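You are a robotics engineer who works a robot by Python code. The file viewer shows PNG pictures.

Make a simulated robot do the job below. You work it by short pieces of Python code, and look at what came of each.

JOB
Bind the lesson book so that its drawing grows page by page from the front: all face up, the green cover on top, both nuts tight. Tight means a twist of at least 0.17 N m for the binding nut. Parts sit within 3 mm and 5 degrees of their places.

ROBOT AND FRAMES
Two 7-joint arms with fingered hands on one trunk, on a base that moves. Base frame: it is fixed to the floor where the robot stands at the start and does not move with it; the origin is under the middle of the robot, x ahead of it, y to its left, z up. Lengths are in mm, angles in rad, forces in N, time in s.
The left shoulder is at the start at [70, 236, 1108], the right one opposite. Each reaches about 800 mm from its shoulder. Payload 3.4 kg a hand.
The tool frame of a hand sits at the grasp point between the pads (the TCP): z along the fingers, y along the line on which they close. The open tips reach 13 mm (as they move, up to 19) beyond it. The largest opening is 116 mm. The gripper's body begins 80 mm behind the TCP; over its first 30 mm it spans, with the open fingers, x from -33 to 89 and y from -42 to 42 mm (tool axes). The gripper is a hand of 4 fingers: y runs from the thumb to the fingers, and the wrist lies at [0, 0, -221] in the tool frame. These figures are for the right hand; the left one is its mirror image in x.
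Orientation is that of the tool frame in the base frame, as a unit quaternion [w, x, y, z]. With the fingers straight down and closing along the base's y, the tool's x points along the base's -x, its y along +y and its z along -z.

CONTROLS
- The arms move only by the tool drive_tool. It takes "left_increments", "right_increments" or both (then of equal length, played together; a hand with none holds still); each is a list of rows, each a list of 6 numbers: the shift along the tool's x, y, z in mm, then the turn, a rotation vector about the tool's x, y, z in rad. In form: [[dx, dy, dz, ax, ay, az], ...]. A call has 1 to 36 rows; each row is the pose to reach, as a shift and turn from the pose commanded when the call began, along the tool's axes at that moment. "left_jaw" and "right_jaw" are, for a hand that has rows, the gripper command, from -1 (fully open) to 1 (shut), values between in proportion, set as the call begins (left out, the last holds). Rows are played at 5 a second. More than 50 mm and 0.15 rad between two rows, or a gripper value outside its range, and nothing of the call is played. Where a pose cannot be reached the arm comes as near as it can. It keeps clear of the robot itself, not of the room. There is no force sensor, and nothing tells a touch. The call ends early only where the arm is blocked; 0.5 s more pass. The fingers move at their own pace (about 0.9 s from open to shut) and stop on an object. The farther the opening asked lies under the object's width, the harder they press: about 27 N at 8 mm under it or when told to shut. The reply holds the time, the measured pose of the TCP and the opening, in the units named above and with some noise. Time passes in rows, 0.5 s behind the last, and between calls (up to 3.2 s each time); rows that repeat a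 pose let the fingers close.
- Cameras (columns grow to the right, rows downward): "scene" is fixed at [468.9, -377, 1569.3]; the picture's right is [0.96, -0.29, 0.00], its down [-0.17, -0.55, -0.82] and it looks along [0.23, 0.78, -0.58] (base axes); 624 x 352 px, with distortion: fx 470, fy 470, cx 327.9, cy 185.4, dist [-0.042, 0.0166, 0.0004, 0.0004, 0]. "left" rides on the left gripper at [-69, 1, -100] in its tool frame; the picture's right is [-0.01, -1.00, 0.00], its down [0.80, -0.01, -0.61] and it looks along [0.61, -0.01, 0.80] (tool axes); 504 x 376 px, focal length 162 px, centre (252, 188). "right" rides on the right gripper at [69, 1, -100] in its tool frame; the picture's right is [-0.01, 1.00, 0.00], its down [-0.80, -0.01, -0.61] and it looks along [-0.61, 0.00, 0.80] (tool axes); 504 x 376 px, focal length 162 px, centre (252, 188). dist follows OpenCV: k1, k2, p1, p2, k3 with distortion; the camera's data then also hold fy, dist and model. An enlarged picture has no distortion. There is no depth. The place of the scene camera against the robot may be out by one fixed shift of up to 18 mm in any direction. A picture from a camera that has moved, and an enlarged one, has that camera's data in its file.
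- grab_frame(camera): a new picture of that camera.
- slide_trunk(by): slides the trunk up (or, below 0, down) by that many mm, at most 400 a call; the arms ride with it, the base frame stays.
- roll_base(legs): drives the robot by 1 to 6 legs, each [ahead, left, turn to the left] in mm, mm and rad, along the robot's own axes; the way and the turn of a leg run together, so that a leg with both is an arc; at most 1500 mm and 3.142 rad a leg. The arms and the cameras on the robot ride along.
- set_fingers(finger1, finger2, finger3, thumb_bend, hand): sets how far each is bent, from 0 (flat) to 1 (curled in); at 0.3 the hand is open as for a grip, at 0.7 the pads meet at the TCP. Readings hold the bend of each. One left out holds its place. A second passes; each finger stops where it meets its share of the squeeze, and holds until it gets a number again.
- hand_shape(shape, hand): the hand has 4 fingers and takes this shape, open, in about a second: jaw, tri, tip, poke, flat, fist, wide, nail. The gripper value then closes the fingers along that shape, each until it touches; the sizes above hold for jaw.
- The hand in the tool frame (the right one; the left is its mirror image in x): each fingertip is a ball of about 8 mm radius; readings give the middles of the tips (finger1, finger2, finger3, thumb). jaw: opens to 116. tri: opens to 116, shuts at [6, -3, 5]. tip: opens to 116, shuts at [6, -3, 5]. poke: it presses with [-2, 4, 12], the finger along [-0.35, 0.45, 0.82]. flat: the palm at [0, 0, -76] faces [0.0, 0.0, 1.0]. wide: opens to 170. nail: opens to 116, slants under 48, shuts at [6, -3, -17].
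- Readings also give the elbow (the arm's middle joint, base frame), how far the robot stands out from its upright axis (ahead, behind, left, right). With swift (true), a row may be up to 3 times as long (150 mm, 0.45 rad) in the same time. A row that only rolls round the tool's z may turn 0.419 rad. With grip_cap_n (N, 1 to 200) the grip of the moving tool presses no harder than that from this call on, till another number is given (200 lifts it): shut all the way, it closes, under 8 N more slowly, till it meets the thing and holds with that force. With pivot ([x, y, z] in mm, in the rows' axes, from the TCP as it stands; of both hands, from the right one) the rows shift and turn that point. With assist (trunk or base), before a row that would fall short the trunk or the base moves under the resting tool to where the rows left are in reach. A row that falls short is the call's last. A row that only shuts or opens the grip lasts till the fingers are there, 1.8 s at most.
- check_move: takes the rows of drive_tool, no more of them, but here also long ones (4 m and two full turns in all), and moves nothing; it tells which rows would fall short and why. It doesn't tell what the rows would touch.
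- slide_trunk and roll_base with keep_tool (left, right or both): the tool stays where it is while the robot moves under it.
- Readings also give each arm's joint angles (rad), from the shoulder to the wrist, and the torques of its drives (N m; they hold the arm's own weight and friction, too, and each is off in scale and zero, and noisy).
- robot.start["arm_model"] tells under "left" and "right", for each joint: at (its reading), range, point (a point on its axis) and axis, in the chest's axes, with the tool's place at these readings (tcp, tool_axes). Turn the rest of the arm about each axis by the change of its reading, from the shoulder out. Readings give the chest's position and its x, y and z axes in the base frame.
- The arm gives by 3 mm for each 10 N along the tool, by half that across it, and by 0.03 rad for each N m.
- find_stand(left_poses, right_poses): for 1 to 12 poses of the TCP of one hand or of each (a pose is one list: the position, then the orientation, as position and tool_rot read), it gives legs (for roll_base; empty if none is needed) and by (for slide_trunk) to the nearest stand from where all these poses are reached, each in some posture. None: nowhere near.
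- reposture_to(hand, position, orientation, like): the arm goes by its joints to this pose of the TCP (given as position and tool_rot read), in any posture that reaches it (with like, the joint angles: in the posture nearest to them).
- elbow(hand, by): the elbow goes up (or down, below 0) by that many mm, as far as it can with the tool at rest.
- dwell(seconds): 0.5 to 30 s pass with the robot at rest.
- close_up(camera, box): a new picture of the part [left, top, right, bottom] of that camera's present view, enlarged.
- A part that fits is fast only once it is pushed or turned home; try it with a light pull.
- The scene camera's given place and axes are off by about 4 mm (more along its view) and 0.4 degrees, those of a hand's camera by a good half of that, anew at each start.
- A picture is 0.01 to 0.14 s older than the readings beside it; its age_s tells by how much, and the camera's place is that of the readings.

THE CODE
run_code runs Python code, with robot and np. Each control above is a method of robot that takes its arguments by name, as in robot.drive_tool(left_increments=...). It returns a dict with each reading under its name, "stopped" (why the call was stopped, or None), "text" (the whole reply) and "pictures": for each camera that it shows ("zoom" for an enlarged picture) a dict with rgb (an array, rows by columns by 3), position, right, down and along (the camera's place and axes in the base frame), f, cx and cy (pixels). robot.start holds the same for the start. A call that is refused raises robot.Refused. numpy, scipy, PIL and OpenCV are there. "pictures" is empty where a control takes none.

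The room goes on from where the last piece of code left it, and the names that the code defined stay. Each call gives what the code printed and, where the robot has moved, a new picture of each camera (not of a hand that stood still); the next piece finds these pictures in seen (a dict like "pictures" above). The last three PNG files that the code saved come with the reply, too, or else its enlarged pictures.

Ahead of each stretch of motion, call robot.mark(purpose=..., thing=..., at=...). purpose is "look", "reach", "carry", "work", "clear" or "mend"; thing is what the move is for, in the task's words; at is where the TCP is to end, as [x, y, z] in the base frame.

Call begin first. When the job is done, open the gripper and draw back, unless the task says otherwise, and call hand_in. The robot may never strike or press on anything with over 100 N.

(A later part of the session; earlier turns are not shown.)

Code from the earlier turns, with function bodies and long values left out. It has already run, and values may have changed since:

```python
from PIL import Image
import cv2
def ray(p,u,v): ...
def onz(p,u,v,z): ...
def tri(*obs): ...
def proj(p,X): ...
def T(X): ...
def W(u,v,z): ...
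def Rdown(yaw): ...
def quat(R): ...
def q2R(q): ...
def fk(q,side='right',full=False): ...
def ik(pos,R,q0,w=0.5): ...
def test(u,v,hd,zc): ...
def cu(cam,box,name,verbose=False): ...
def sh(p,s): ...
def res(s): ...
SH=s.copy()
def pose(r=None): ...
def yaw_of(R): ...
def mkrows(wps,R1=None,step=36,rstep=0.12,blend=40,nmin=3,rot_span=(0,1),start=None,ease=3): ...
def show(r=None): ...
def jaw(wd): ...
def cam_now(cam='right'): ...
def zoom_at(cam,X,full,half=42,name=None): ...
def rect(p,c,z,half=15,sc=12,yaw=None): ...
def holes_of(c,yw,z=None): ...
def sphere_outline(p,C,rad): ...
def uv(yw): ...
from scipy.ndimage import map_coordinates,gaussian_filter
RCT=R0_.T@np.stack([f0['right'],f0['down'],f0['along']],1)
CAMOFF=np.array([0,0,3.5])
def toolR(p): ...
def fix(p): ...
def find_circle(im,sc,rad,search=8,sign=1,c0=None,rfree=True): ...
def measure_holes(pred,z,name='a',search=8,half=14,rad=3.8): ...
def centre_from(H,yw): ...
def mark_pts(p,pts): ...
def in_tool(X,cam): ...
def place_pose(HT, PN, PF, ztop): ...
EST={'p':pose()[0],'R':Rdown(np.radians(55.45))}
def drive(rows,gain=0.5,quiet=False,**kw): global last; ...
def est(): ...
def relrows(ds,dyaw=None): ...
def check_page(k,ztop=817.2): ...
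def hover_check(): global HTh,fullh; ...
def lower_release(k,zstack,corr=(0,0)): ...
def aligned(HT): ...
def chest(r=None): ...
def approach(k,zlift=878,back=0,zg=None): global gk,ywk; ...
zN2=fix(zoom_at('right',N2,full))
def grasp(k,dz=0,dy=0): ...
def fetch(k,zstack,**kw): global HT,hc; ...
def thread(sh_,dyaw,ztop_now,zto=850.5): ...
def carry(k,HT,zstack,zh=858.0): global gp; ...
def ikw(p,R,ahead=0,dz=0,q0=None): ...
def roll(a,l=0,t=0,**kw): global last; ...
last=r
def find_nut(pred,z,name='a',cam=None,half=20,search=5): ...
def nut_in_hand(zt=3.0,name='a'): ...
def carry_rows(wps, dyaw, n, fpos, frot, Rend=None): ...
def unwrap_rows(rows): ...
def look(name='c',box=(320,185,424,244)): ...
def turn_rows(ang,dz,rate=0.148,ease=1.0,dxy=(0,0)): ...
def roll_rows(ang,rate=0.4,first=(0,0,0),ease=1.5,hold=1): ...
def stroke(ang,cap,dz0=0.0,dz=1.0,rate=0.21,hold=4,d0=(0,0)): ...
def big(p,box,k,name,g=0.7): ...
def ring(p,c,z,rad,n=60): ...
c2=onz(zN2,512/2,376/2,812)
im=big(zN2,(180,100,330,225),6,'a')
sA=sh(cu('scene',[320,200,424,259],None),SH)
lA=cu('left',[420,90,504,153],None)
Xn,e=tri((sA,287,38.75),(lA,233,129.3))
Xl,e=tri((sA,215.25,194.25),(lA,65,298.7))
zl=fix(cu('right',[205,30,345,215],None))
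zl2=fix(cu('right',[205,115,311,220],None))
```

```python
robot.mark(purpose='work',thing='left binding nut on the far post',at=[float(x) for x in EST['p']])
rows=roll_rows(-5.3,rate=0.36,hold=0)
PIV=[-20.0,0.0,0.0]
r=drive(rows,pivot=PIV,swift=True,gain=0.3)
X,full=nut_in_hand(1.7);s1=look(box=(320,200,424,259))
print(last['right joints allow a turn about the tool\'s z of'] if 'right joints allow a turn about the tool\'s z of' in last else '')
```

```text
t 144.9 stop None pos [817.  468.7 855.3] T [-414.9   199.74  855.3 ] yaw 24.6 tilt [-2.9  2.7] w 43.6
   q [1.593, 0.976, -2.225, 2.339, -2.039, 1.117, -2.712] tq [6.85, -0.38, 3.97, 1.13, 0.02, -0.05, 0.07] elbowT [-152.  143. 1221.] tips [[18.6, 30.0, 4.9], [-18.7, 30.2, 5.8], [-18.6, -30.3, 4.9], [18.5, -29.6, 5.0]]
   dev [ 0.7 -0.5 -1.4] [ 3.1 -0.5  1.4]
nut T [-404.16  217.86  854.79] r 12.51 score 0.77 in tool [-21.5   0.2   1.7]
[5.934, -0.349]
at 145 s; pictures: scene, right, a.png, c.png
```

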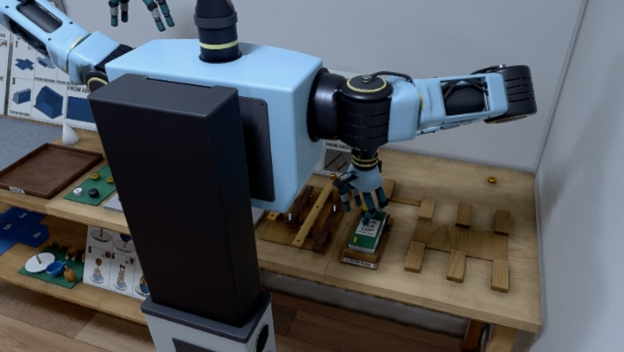

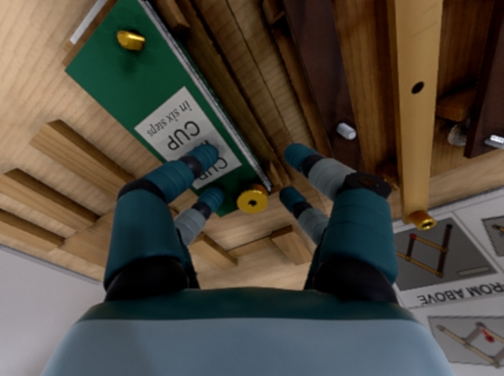

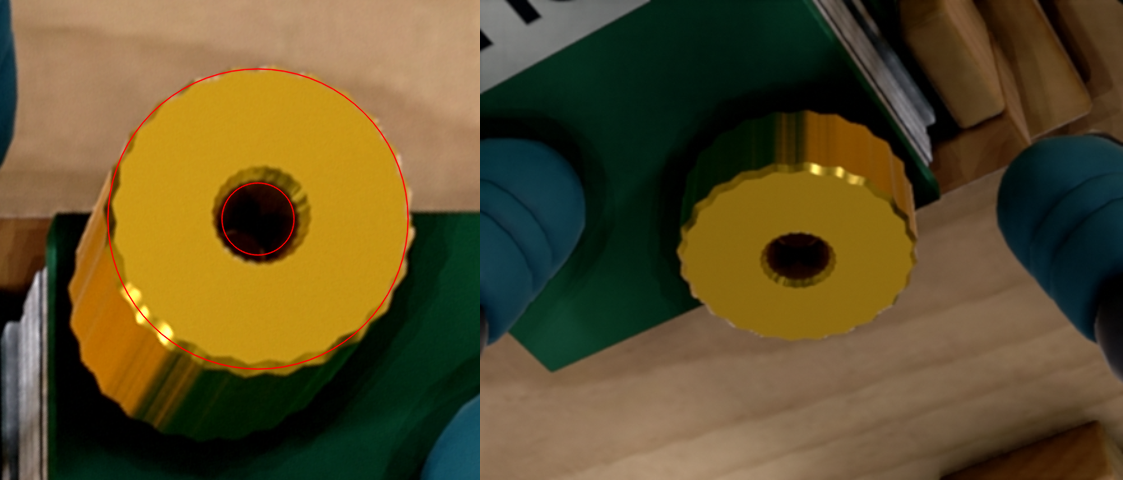

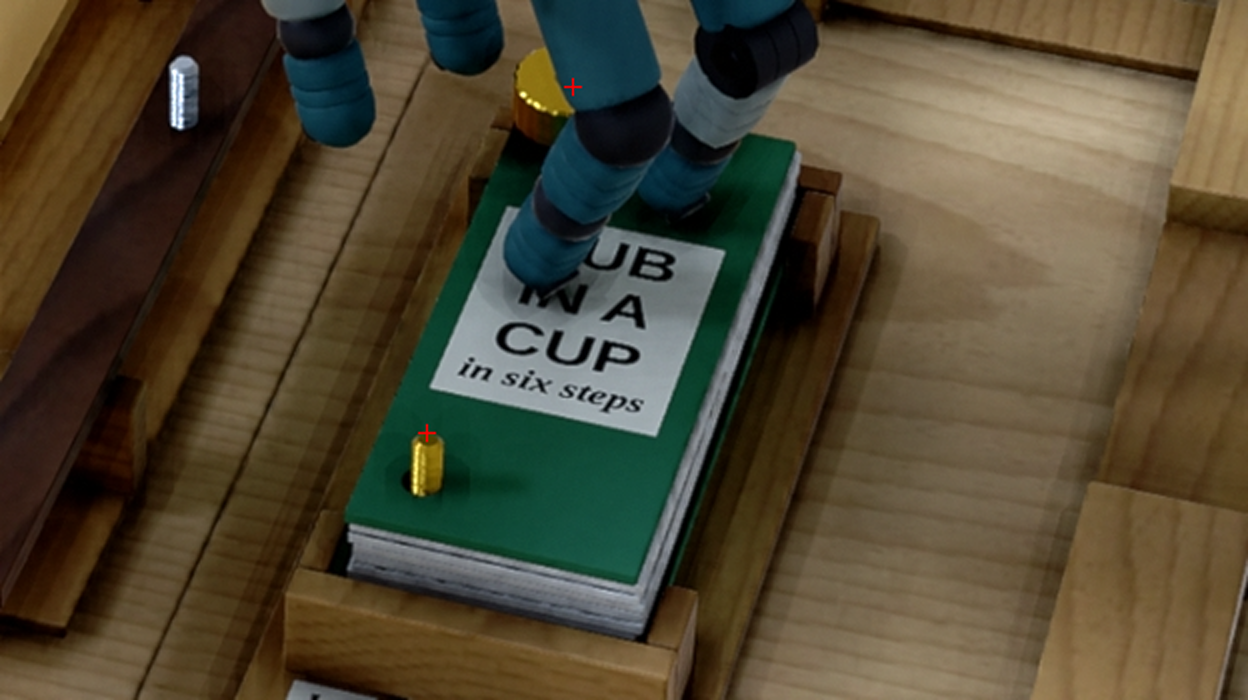

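```python
def nut_tool_view(zt=1.7,name=None):
    c=fix(cam_now());R=toolR(c);tcp=c['position']-R@(np.array([69.2,0.6,-100.2])+CAMOFF)
    P=tcp+R@np.array([-19.2,0.3,zt]);z=fix(zoom_at('right',P,c))
    # camera in tool axes, so the view does not depend on the noisy pose
    zt_=dict(z);F=np.diag([-1,1,-1.])
    zt_['position']=F@(np.array([69.2,0.6,-100.2])+CAMOFF)
    for k_,i in(('right',0),('down',1),('along',2)): zt_[k_]=F@RCT[:,i]
    im,back=rect(zt_,np.array([19.2,0.3,0]),-zt,half=20,yaw=0.0)
    f=im.astype(float);feat=np.clip((f[...,1]-f[...,2])/(f.sum(2)+20)*600,0,255)
    sc_,x,y,r_=find_circle(np.repeat(feat[...,None],3,2),12,12.3,9,sign=-1)
    c_=F@back(x,y)
    t=np.radians(np.arange(35,145,0.5));rr=np.arange(10.5,14,0.04)*12
    g=gaussian_filter(feat,1.0);pr=map_coordinates(g,[y-np.outer(np.sin(t),rr),x+np.outer(np.cos(t),rr)],order=1)
    e=rr[np.argmin(np.gradient(pr,axis=1),axis=1)]/12;e=e-np.polyval(np.polyfit(t,e,2),t)
    amp={n:np.abs((e*np.exp(-1j*n*t)).mean()) for n in range(16,33)};nb=max(amp,key=amp.get)
    ph=np.degrees(np.angle((e*np.exp(-1j*24*t)).mean()))/24
    print('nut in tool',c_.round(1),'r %.2f'%(r_/12),'best n',nb,'amp24 %.3f'%amp[24],'lobe phase deg %.1f'%ph)
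    im=np.clip(im*(200/max(60,np.percentile(im,97))),0,255).astype(np.uint8)
    return im,c_,ph
r=drive([[-1.5,0,0,0,0,0],[-2.3,0.1,0,0,0,0]],gain=0.3)
r=drive([[0,0,0,0,0,0]],right_jaw=1,grip_cap_n=7,gain=0.0)
i0,c0,ph0=nut_tool_view();sB=cu('scene',[320,200,424,259],None)
PIV=[float(c0[0]),float(c0[1]),0.0] if abs(c0[0]+19.2)<1.5 else [-19.3,0.3,0]
r=drive(turn_rows(0.65,0.3,rate=0.13),pivot=PIV,gain=0.0)
i1,c1,ph1=nut_tool_view();sC=cu('scene',[320,200,424,259],None)
Image.fromarray(np.hstack([i0,i1])).save('a.png');Image.fromarray(np.hstack([sB['rgb'],sC['rgb']])).save('b.png')
```

```text
t 145.5 stop None pos [817.5 469.1 855.3] T [-414.72  200.35  855.3 ] yaw 24.49 tilt [-1.5  1.4] w 43.6
   q [1.593, 0.976, -2.225, 2.335, -2.035, 1.115, -2.714] tq [7.13, 0.32, 4.13, 0.92, -0.01, -0.08, 0.02] elbowT [-152.  143. 1221.] tips [[18.6, 30.0, 4.9], [-18.7, 30.2, 5.8], [-18.0, -29.4, 4.3], [18.5, -29.6, 5.0]]
   dev [-0.4 -1.8 -1. ] [ 0.7 -0.9 -0.8]
t 146.7 stop None pos [817.8 469.2 855.7] T [-414.53  200.61  855.7 ] yaw 24.49 tilt [-1.5  1.4] w 24.4
   q [1.595, 0.976, -2.225, 2.337, -2.035, 1.117, -2.714] tq [7.22, -0.03, 3.25, 1.78, -0.06, -0.28, 0.05] elbowT [-150.  147. 1221.] tips [[19.9, 12.6, 5.0], [-19.2, 20.2, 4.4], [-18.5, -17.4, 5.0], [19.3, -24.8, 5.2]]
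   dev [-0.1 -1.  -0.3] [ 0.6 -0.7 -0.7]
nut in tool [-19.7   0.6   1.7] r 12.47 best n 25 amp24 0.072 lobe phase deg 3.9
t 148.6 stop None pos [817.6 481.8 855.9] T [-421.9   210.83  855.9 ] yaw -12.63 tilt [ 1.9 -3.5] w 18.7
   q [1.525, 0.951, -2.133, 2.293, -2.014, 1.155, -2.089] tq [7.21, -0.1, 4.56, 0.84, -0.09, -0.15, 0.08] elbowT [-155.  148. 1213.] tips [[18.8, -2.7, -0.3], [-19.0, 19.5, 5.1], [-18.9, -16.6, 4.9], [19.6, -16.1, 2.5]]
   dev [ 1.  -0.   0.2] [-5.3 -0.7  1.6]
nut in tool [-19.7   0.3   1.7] r 12.43 best n 26 amp24 0.041 lobe phase deg 3.4
at 151 s; pictures: scene, right, a.png, b.png
```

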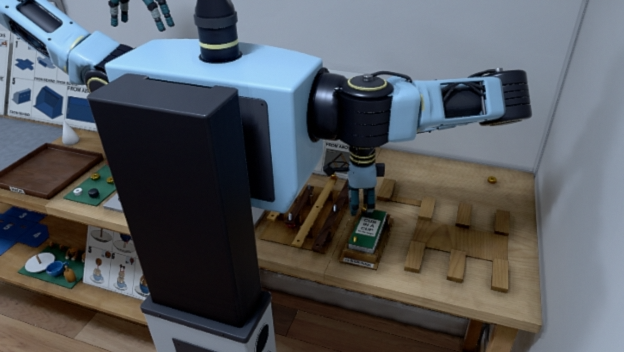

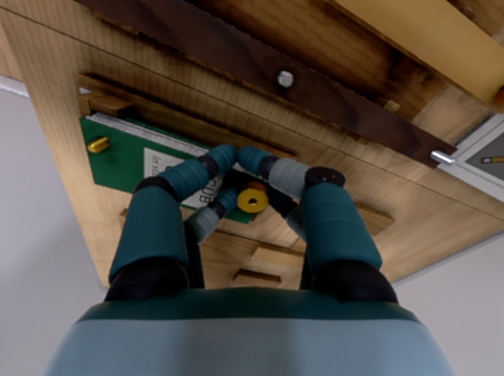

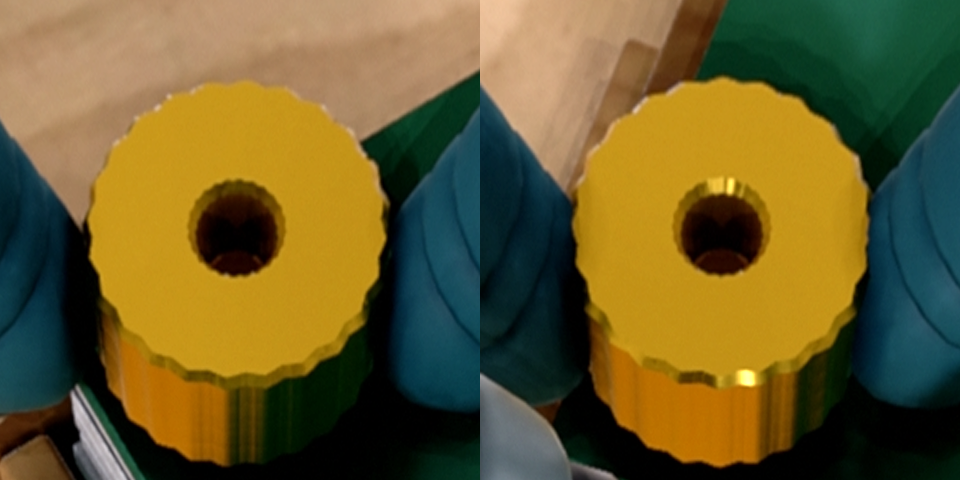

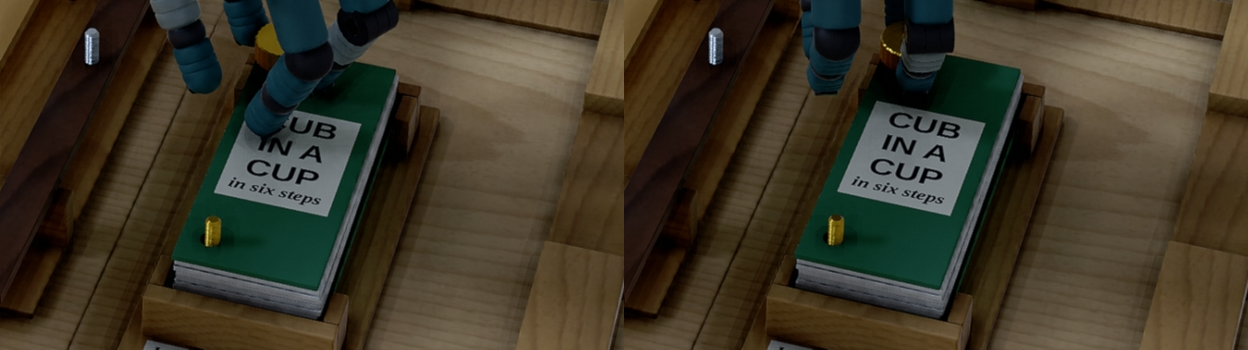

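```python
# label size from scene picture sA
Ls=[onz(sA,160+x/4,20+y/4,841.7) for x,y in [(221,697),(674,798),(816,428)]]
wL,hL=np.linalg.norm(Ls[0]-Ls[1]),np.linalg.norm(Ls[1]-Ls[2]);print(wL,hL)
for z in (839,841,843):
    Lh=[onz(zl,x,y,z) for x,y in [(353,117),(211,25),(135,231),(248.5,280)]]
    print(z,[round(float(np.linalg.norm(Lh[i]-Lh[(i+1)%4])),2) for i in range(4)],'tool z',in_tool(Lh[2],zl)[2].round(1))
for z in (853,855,857):
    a,b=onz(zl2,352/2,612/2,z),onz(zl2,573/2,617/2,z);print(z,np.linalg.norm(a-b).round(2),in_tool(a,zl2)[2].round(1))
lB=cu('left',[420,90,504,153],None);big(lB,(60,40,360,340),3,'c',0.8)
sD=cu('scene',[330,190,434,249],None);big(sD,(60,20,360,220),4,'b')
print(last['right_bend'])
```

```text
46.22857604426527 59.734924316101065
839 [47.6, 62.38, 47.77, 62.27] tool z 18.8
841 [46.77, 61.31, 46.95, 61.19] tool z 16.8
843 [45.95, 60.23, 46.12, 60.12] tool z 14.8
853 25.91 4.7
855 25.4 2.7
857 24.89 0.7
[0.75, 0.63, 0.64, 0.62]
at 154 s; pictures: c.png, b.png
```

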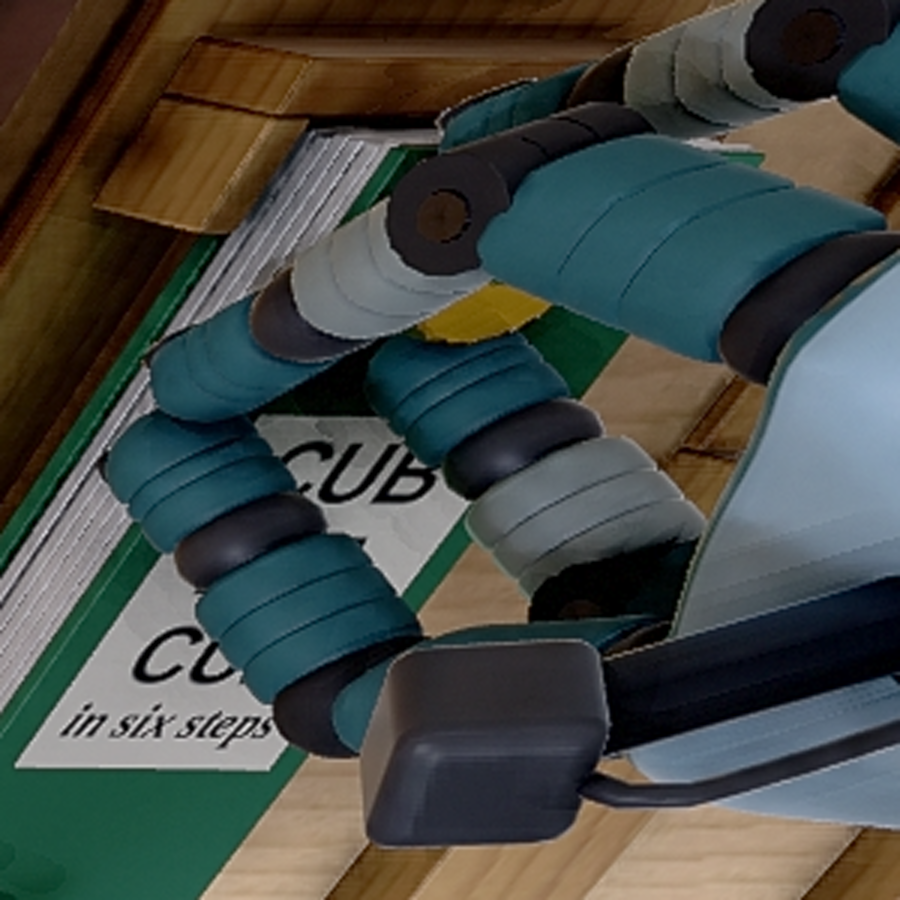

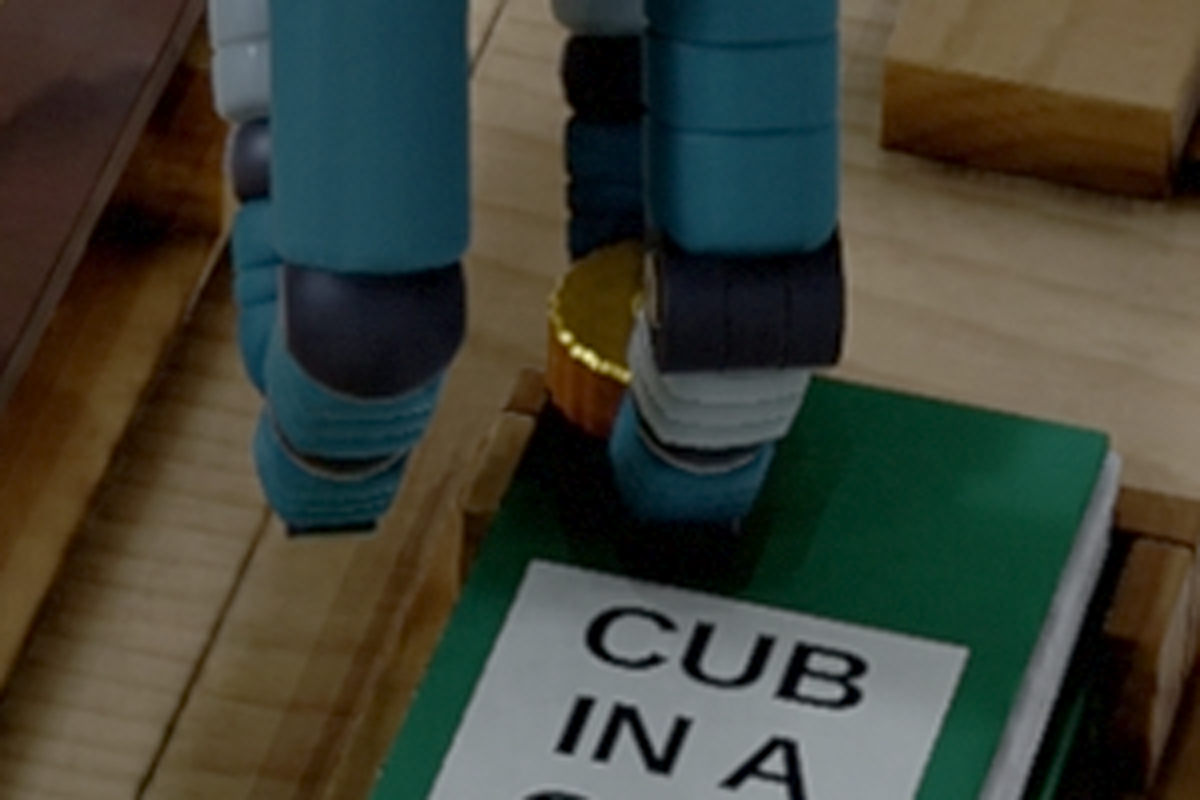

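```python
def seg_turn(parts,dzr=0.2,rate=0.148,ref=None):
    ims=[];ph_prev=None;i_,c_prev,ph_prev=nut_tool_view();c_ref=c_prev
    for a in parts:
        r=drive(turn_rows(a,dzr*a,rate=rate,ease=0.5),pivot=PIV,gain=0.0)
        i_,c_,ph=nut_tool_view();ims.append(i_)
        dph=(ph-ph_prev+7.5)%15-7.5;ph_prev=ph
        tq=r['right_joint torques']
        print('   phase change %.1f'%dph)
        if abs(dph)>2.5 or np.abs(c_-c_ref)[:2].max()>1.5 or abs(tq[6])>0.2 or max(abs(tq[4]),abs(tq[5]))>1.3: print('STOP');break
    Image.fromarray(np.hstack(ims)).save('a.png');look(box=(320,200,424,259))
seg_turn([1.6,1.6,1.5],dzr=0.15)
```

```text
nut in tool [-19.7   0.3   1.7] r 12.43 best n 26 amp24 0.030 lobe phase deg 3.4
t 160.4 stop None pos [840.4 497.2 855.7] T [-412.01  236.5   855.7 ] yaw -104.38 tilt [-1.8 -5.7] w 18.7
   q [1.386, 0.998, -1.951, 2.206, -1.986, 1.215, -0.628] tq [7.97, 0.02, 5.31, 0.48, -0.52, -0.07, 0.05] elbowT [-151.  134. 1195.] tips [[18.8, -2.7, -0.3], [-19.5, 18.0, 4.0], [-18.9, -16.6, 4.9], [19.6, -16.1, 2.5]]
   dev [ 0.5 -0.5  0.2] [-5.   3.6  0.2]
nut in tool [-20.4  -0.1   1.7] r 12.43 best n 26 amp24 0.054 lobe phase deg 1.0
   phase change -2.5
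t 165.2 stop None pos [854.7 474.1 855.6] T [-387.07  225.74  855.6 ] yaw 163.79 tilt [-1.8 -5.4] w 18.6
   q [1.216, 1.136, -1.794, 2.255, -2.046, 1.257, 0.883] tq [6.32, 1.74, 4.67, 1.81, 0.0, -0.04, 0.12] elbowT [-128.  101. 1182.] tips [[18.8, -2.7, -0.3], [-19.2, 19.2, 5.1], [-18.9, -16.6, 4.9], [19.6, -16.1, 2.5]]
   dev [-0.5 -0.1  0.4] [-4.7  3.4 -2.5]
nut in tool [-13.1   0.9   1.7] r 12.38 best n 28 amp24 0.112 lobe phase deg -2.8
   phase change -3.8
STOP
at 168 s; pictures: scene, right, a.png, c.png
```

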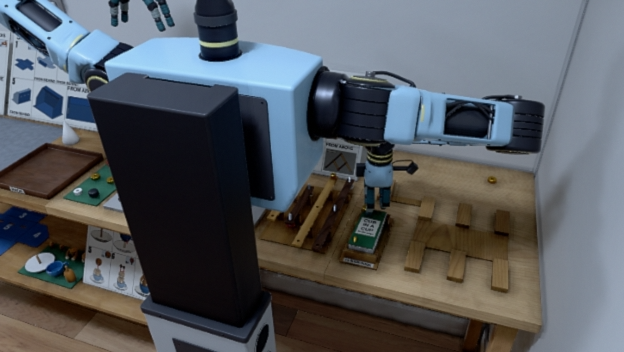

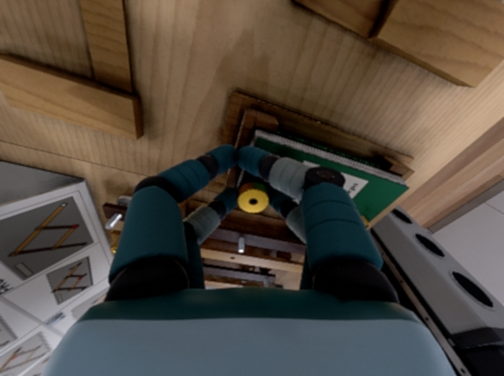

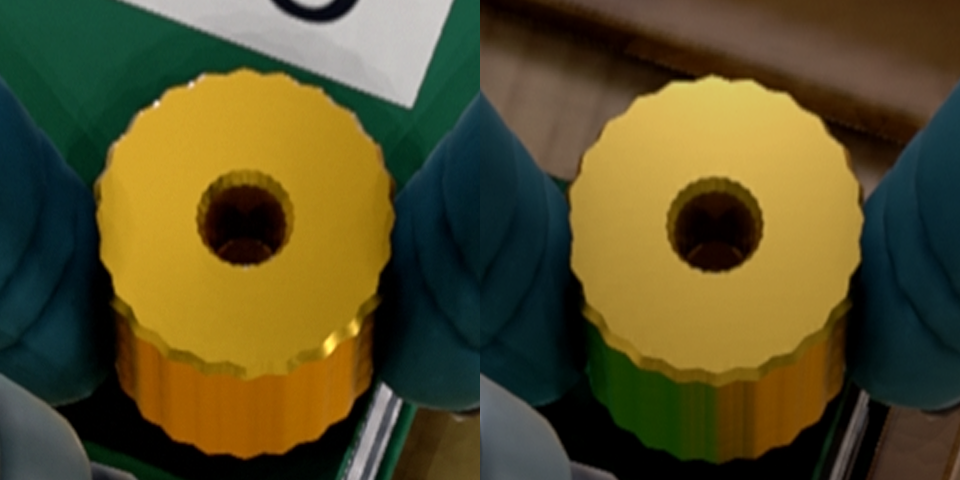

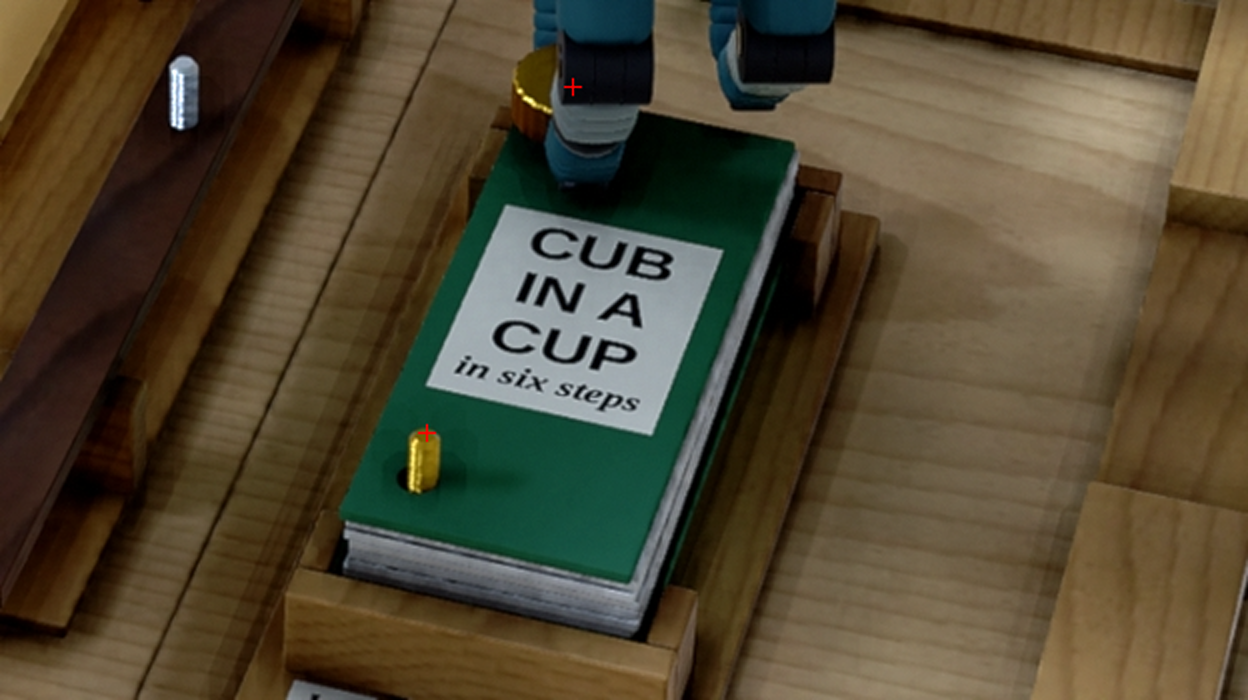

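```python
def nut_fit(im):
    # centre from the bore's chamfer, phase from the knurled rim
    sc_,x,y,r_=find_circle(im,12,3.95,6,sign=1)
    lab=cv2.cvtColor(im,cv2.COLOR_RGB2LAB).astype(float)
    t=np.radians(np.arange(0,360,1.));rr=np.arange(10.0,14,0.05)*12
    pol=np.stack([map_coordinates(gaussian_filter(lab[...,k],0.8),[y-np.outer(np.sin(t),rr),x+np.outer(np.cos(t),rr)],order=1) for k in range(3)],-1)
    d=np.linalg.norm(pol-pol[:,:8].mean(1,keepdims=True),axis=2)
    e=np.array([rr[np.argmax(row>12)]/12 for row in d])
    e=e-gaussian_filter(e,9,mode='wrap');e=np.clip(e,-0.4,0.4)
    amp={n:(e*np.exp(-1j*n*t)).mean() for n in range(16,29)};nb=max(amp,key=lambda n:abs(amp[n]))
    return np.array([-19.2-(239.5-y)/12,0.3+(239.5-x)/12]),nb,abs(amp[nb]),np.degrees(np.angle(amp[nb]))/nb
A_=np.array(Image.open('a.png'))
for im in (i0,i1,A_[:,:480],A_[:,480:]): print(nut_fit(np.ascontiguousarray(im)))
Image.fromarray(np.hstack([cv2.resize(im[160:300,165:305],None,fx=2.2,fy=2.2) for im in (i0,i1,A_[:,:480],A_[:,480:])])).point(lambda v:min(255,int(255*(v/255)**0.55))).save('b.png')
```

```text
(array([-20.24,   0.55]), 24, np.float64(0.08149622286760806), np.float64(3.9698293069394968))
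(array([-20.2 ,   0.13]), 24, np.float64(0.0556863909224399), np.float64(0.7548636432280588))
(array([-21.12,  -0.12]), 24, np.float64(0.05349660071404215), np.float64(0.05333349666723847))
(array([-20.49,   0.72]), 24, np.float64(0.07516259256910277), np.float64(-1.2430836700342893))
at 168 s; pictures: b.png
```

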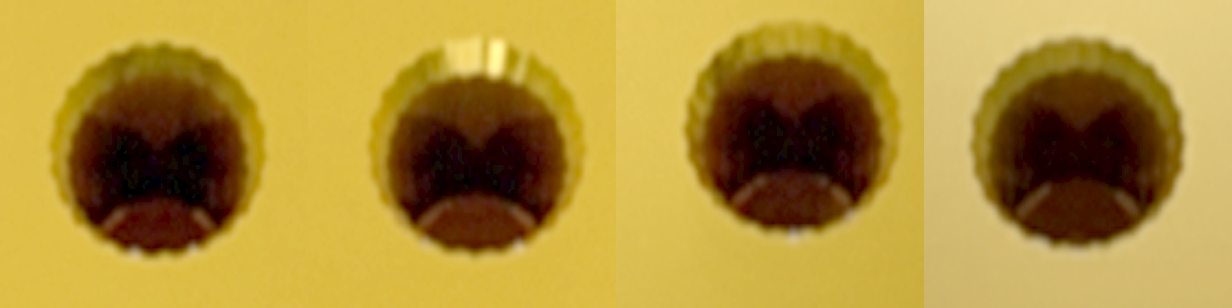

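```python
def nut_view(zt=1.7):
    c=fix(cam_now());R=toolR(c);tcp=c['position']-R@(np.array([69.2,0.6,-100.2])+CAMOFF)
    P=tcp+R@np.array([-19.2,0.3,zt]);z=fix(zoom_at('right',P,c))
    zt_=dict(z);F=np.diag([-1,1,-1.])
    zt_['position']=F@(np.array([69.2,0.6,-100.2])+CAMOFF)
    for k_,i in(('right',0),('down',1),('along',2)): zt_[k_]=F@RCT[:,i]
    im,back=rect(zt_,np.array([19.2,0.3,0]),-zt,half=20,yaw=0.0)
    im=np.ascontiguousarray(np.clip(im*(200/max(60,np.percentile(im,97))),0,255).astype(np.uint8))
    c_,nb,amp,ph=nut_fit(im)
    x=239.5-(c_[1]-0.3)*12;y=239.5+(c_[0]+19.2)*12
    prof=gaussian_filter(np.log(im[int(y)-20:int(y)+38,int(x)-6:int(x)+7,0].astype(float).mean(1)+8),1.3)
    g=np.gradient(prof);k=np.argmax(g[:48]);edge=(int(y)-20+k-y)/12
    print('   nut xy',c_.round(1),'n',nb,'phase %.1f'%ph,'tip edge %.2f'%edge,'depth %.2f'%((edge+2.0)/0.84))
    b=cv2.resize(im[int(y)-60:int(y)+60,int(x)-60:int(x)+60],(480,480),interpolation=cv2.INTER_CUBIC)
    b=(255*(b/255.)**0.55).astype(np.uint8);cv2.line(b,(0,int(240+edge*48)),(60,int(240+edge*48)),(255,0,0),1)
    return np.vstack([im,b])[::2,::2],c_,ph,edge
v0=nut_view()
r=drive(turn_rows(1.7,0.3,ease=0.5),pivot=PIV,gain=0.0)
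v1=nut_view()
def wind_back(ang,dz=0.0):
    return drive(roll_rows(-ang,rate=0.36,first=(0,0,dz)),pivot=PIV,right_jaw=jaw(42),swift=True,gain=0.3)
if r['right_joint torques'][6]<0.15:
    wind_back(5.55)
    v2=nut_view();Image.fromarray(np.hstack([v0[0],v1[0],v2[0]])).save('a.png')
else: Image.fromarray(np.hstack([v0[0],v1[0]])).save('a.png')
look(box=(320,200,424,259));
```

```text
nut xy [-20.5   0.7] n 24 phase -1.2 tip edge 1.33 depth 3.97
t 174.1 stop None pos [833.9 470.6 856.9] T [-402.13  210.97  856.9 ] yaw 67.0 tilt [ 3.6 20.1] w 13.9
   q [1.072, 1.133, -1.679, 2.34, -2.152, 1.328, 2.656] tq [-3.33, 3.01, -4.31, 6.1, 3.63, 1.67, 0.3] elbowT [-130.   96. 1164.] tips [[19.3, -3.1, 0.8], [-19.6, 12.5, 3.9], [-19.1, -16.1, 5.6], [19.3, -14.5, 2.2]]
   dev [-1.7 11.2  2. ] [ 13.  -15.7   8.1]
   nut xy [-13.1   1.3] n 17 phase 6.7 tip edge 1.88 depth 4.61
at 177 s; pictures: scene, right, a.png, c.png
```

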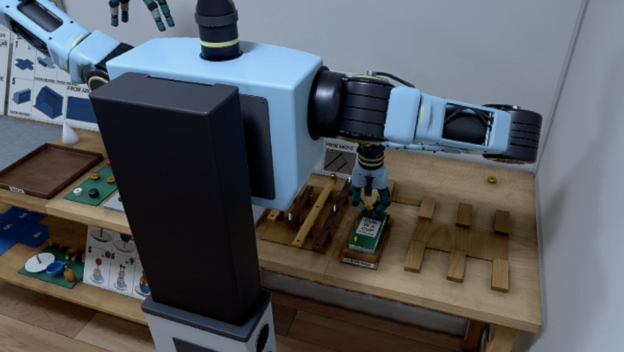

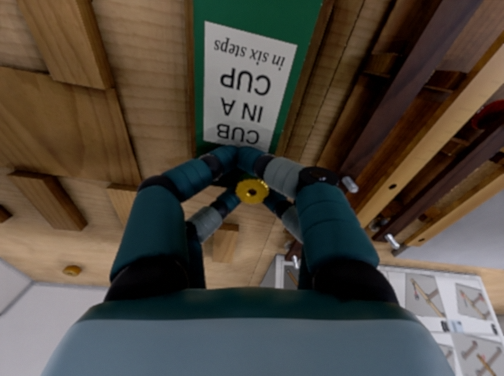

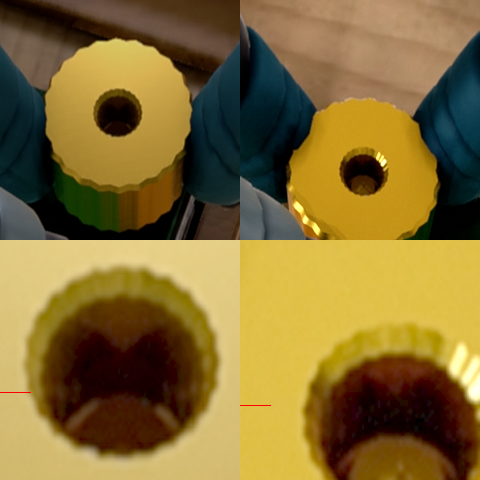

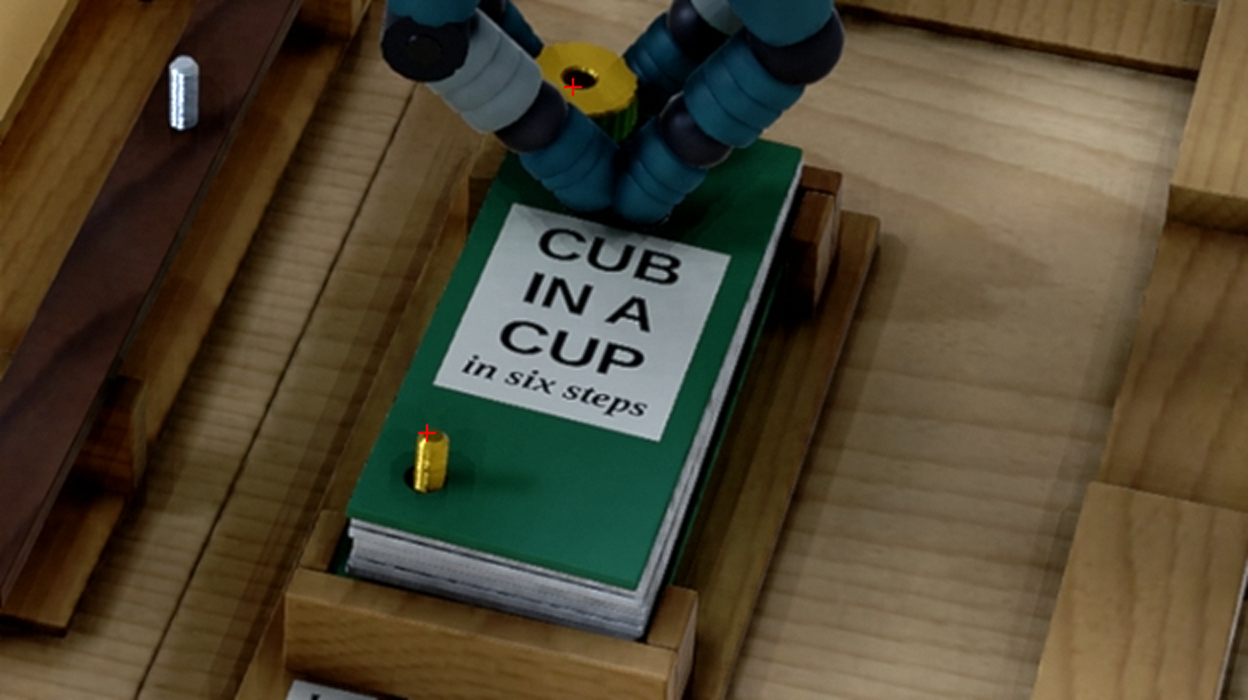

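```python
robot.mark(purpose='mend',thing='left binding nut on the far post',at=[float(x) for x in EST['p']+[0,0,2]])
r=drive([[0,0,-1.5,0,0,0],[0,0,-2.3,0,0,0]],right_jaw=jaw(42),gain=0.3)
v0=nut_view();look(box=(320,200,424,259));Image.fromarray(v0[0]).save('a.png')
lB=cu('left',[420,90,504,153],None);big(lB,(0,20,380,376),2.5,'b',0.8);
```

```text
t 178.5 stop None pos [827.4 462.1 857.2] T [-402.59  200.28  857.2 ] yaw 66.49 tilt [ 1.1 -2.6] w 42.0
   q [1.068, 1.136, -1.679, 2.342, -2.129, 1.33, 2.656] tq [6.54, 2.69, 4.29, 2.34, 0.12, -0.04, 0.01] elbowT [-128.   96. 1166.] tips [[18.7, 28.9, 5.1], [-18.8, 29.5, 4.9], [-18.5, -30.7, 4.5], [18.7, -28.7, 5.0]]
   dev [-2.1  0.6  0. ] [-4.1 -0.6 -0.7]
   nut xy [-17.9  -0.3] n 24 phase -4.8 tip edge 0.79 depth 3.32
at 179 s; pictures: scene, right, c.png, a.png, b.png
```

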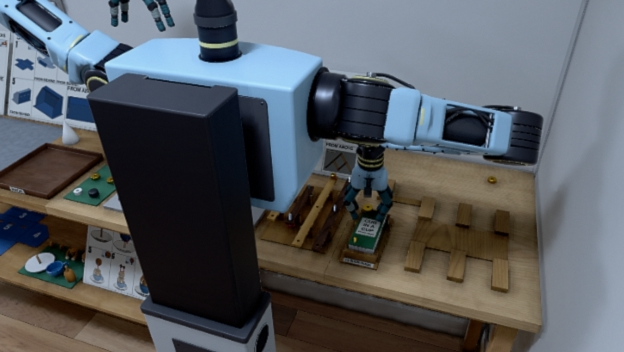

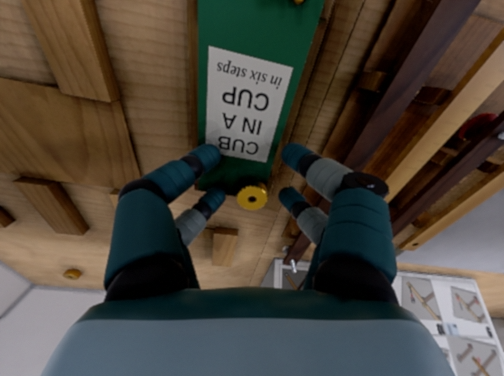

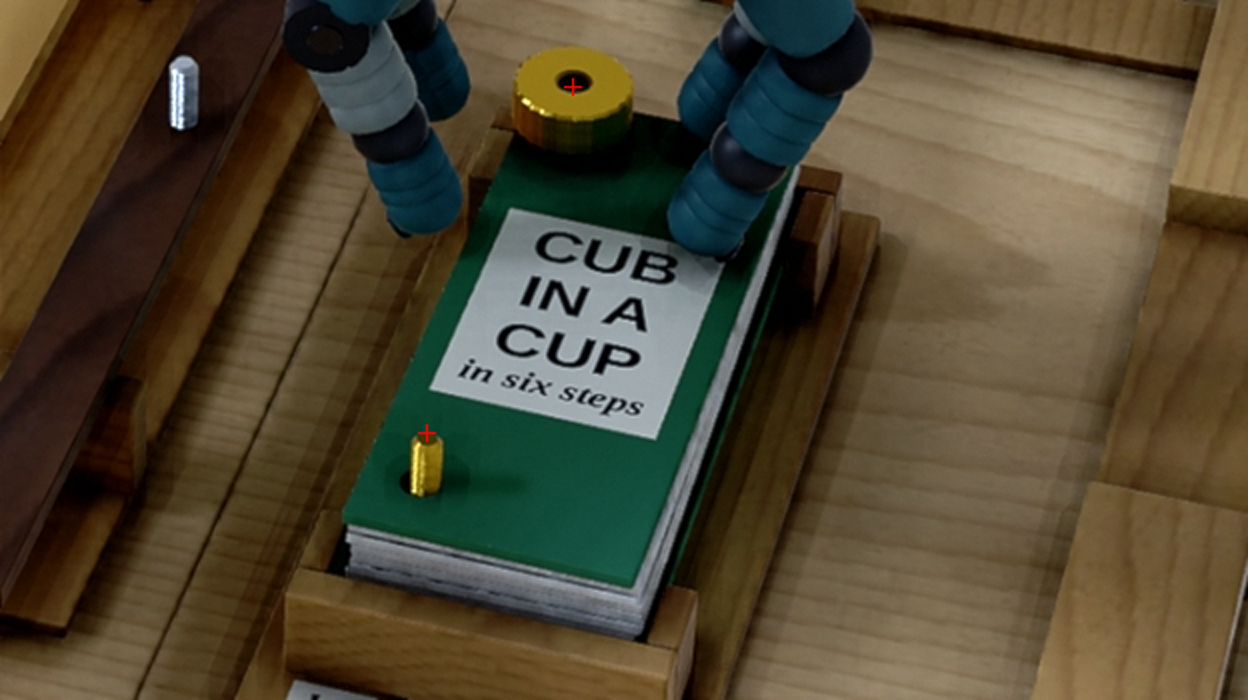

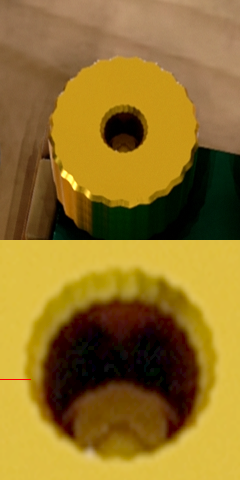

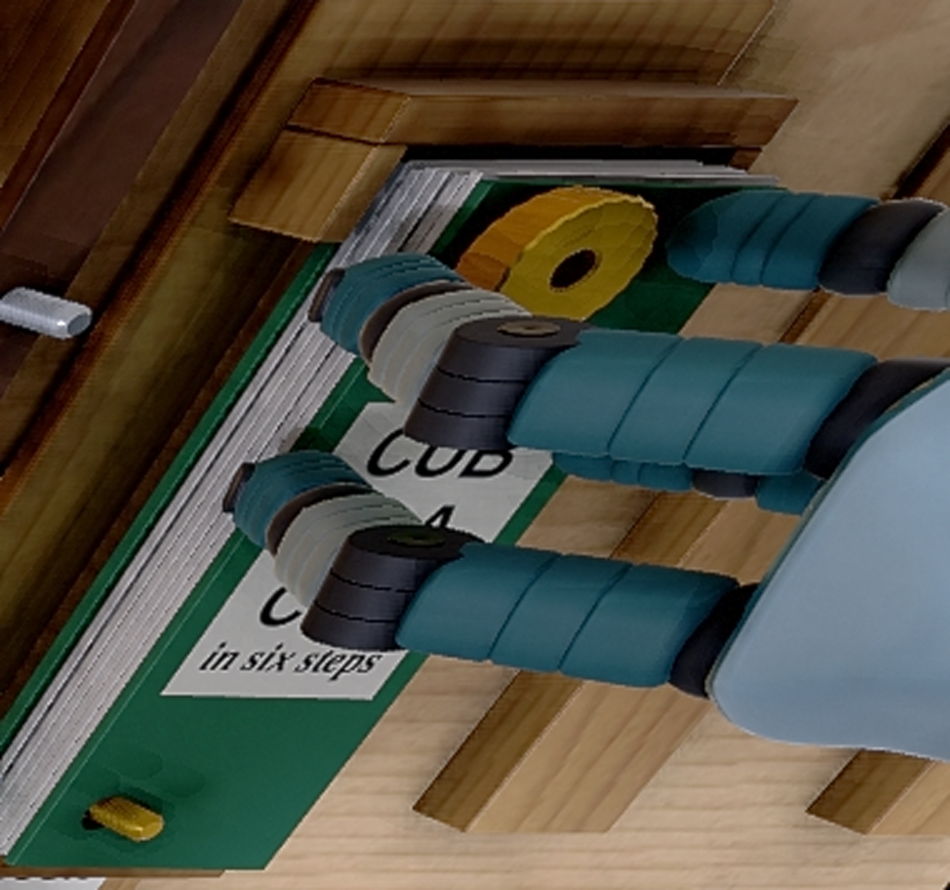

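```python
robot.mark(purpose='work',thing='left binding nut on the far post',at=[float(x) for x in EST['p']])
def yawdeg(): return np.degrees(yaw_of(EST['R']))
def loads(r):
    t=r['right_joint torques'];return float(np.hypot(t[4],t[5])),t[6]
def wind_to(total,piv,dz=0.0,opening=42,**kw):
    return drive(roll_rows(-total,rate=0.36,first=(0,0,dz)),pivot=piv,right_jaw=jaw(opening),swift=True,gain=0.3,**kw)
PIV=[-18.8,-0.2,0.0]
r=wind_to(np.radians(388-66.5),PIV,dz=-0.5)
v0=nut_view(2.3)
Image.fromarray(v0[0]).save('a.png')
```

```text
t 182.9 stop None pos [820.5 469.5 857.6] T [-412.49  202.4   857.6 ] yaw 27.77 tilt [-5.6 -0.4] w 42.0
   q [1.6, 0.993, -2.224, 2.337, -2.026, 1.114, -2.794] tq [6.79, -0.33, 4.3, 1.37, 0.11, 0.05, 0.03] elbowT [-145.  141. 1225.] tips [[18.7, 28.9, 5.1], [-18.8, 29.5, 4.9], [-18.6, -29.8, 5.3], [18.7, -28.7, 5.0]]
   dev [ 0.9  0.7 -0.1] [ 2.2  3.8 -4.5]
   nut xy [-16.6   0.3] n 24 phase 1.5 tip edge 0.79 depth 3.32
at 183 s; pictures: scene, right, a.png
```

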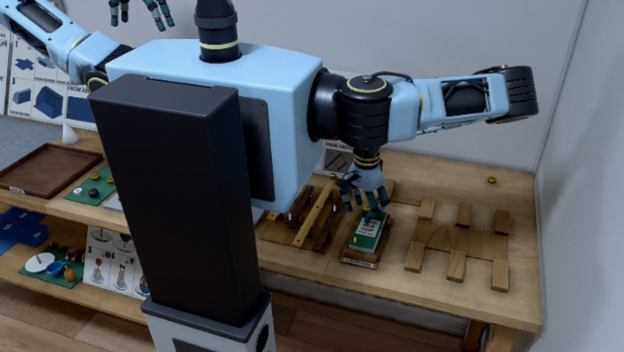

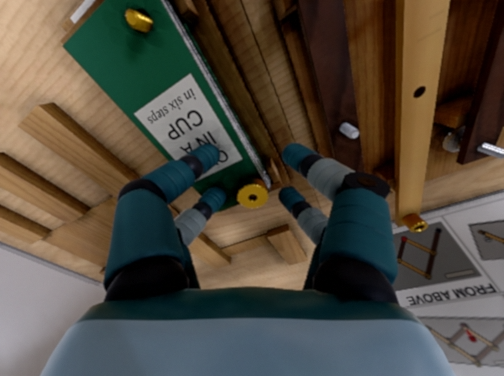

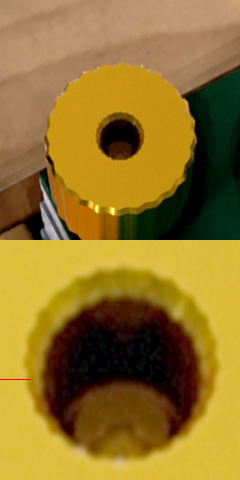

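```python
def centre_close(c_,cap=7,dz=0.0,target=(-19.4,0.4)):
    dx,dy=c_[0]-target[0],c_[1]-target[1]
    if max(abs(dx),abs(dy),abs(dz))>0.7: drive([[0.7*dx,0.7*dy,0.7*dz,0,0,0],[dx,dy,dz,0,0,0]],gain=0.3,quiet=True)
    return drive([[0,0,0,0,0,0]],right_jaw=1,grip_cap_n=cap,gain=0.0)
def turn_checked(parts,dzr=0.17,zt=2.3):
    vs=[nut_view(zt)];ok=True
    for a in parts:
        r=drive(turn_rows(a,dzr*a,ease=0.5),pivot=PIV,gain=0.0);vs.append(nut_view(zt));L,t7=loads(r)
        if L>1.3 or t7>0.17 or abs(vs[-1][1][0]+19.4)>3: print('STOP',L,t7);ok=False;break
    return ok,vs
centre_close(v0[1]);PIV=[-19.2,0.4,0.0]
ok,vs=turn_checked([2.1,2.3])
Image.fromarray(np.hstack([v[0] for v in vs])).save('a.png');look(box=(320,200,424,259));
```

```text
t 188.7 stop None pos [818.3 466.6 857.7] T [-412.63  198.76  857.7 ] yaw 27.66 tilt [-5.6 -0.4] w 6.4
   q [1.597, 0.99, -2.222, 2.344, -2.032, 1.119, -2.78] tq [7.1, -0.31, 4.42, 1.59, 0.06, 0.06, 0.04] elbowT [-149.  140. 1222.] tips [[18.7, 5.9, 3.9], [-18.8, 18.2, 5.2], [-18.8, -16.1, 4.0], [18.9, -4.9, 3.7]]
   dev [ 1.2 -0.4 -0.1] [ 1.6  2.7 -4.9]
   nut xy [-19.1  -0. ] n 20 phase -1.0 tip edge 0.83 depth 3.37
t 194.1 stop None pos [834.9 495.6 858.7] T [-415.61  232.04  858.7 ] yaw -92.43 tilt [-2.7 -3.5] w 6.5
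   q [1.403, 1.0, -1.958, 2.236, -1.988, 1.22, -0.813] tq [7.0, 0.86, 3.92, 2.44, 0.57, 0.22, 0.12] elbowT [-150.  137. 1194.] tips [[18.7, 5.9, 3.9], [-18.8, 18.2, 5.2], [-18.8, -16.1, 4.0], [18.9, -4.9, 3.7]]
   dev [ 0.4 -0.4  1.3] [-2.7  2.2 -0.8]
   nut xy [-18.4   0.3] n 24 phase -2.1 tip edge 0.54 depth 3.03
t 199.7 stop None pos [848.6 462.6 857.4] T [-385.49  212.82  857.4 ] yaw 136.21 tilt [-4.3  1. ] w 6.5
   q [1.173, 1.169, -1.763, 2.306, -2.08, 1.272, 1.384] tq [5.11, 1.05, 3.7, 2.14, 0.27, 0.1, 0.12] elbowT [-121.   93. 1181.] tips [[18.7, 5.9, 3.9], [-18.8, 18.2, 5.2], [-19.0, -17.7, 3.9], [18.9, -4.9, 3.7]]
   dev [ 0.9 -0.9  0.4] [2.  0.8 6.5]
   nut xy [-18.7  -0.7] n 24 phase -3.0 tip edge 0.25 depth 2.68
at 202 s; pictures: scene, right, a.png, c.png
```

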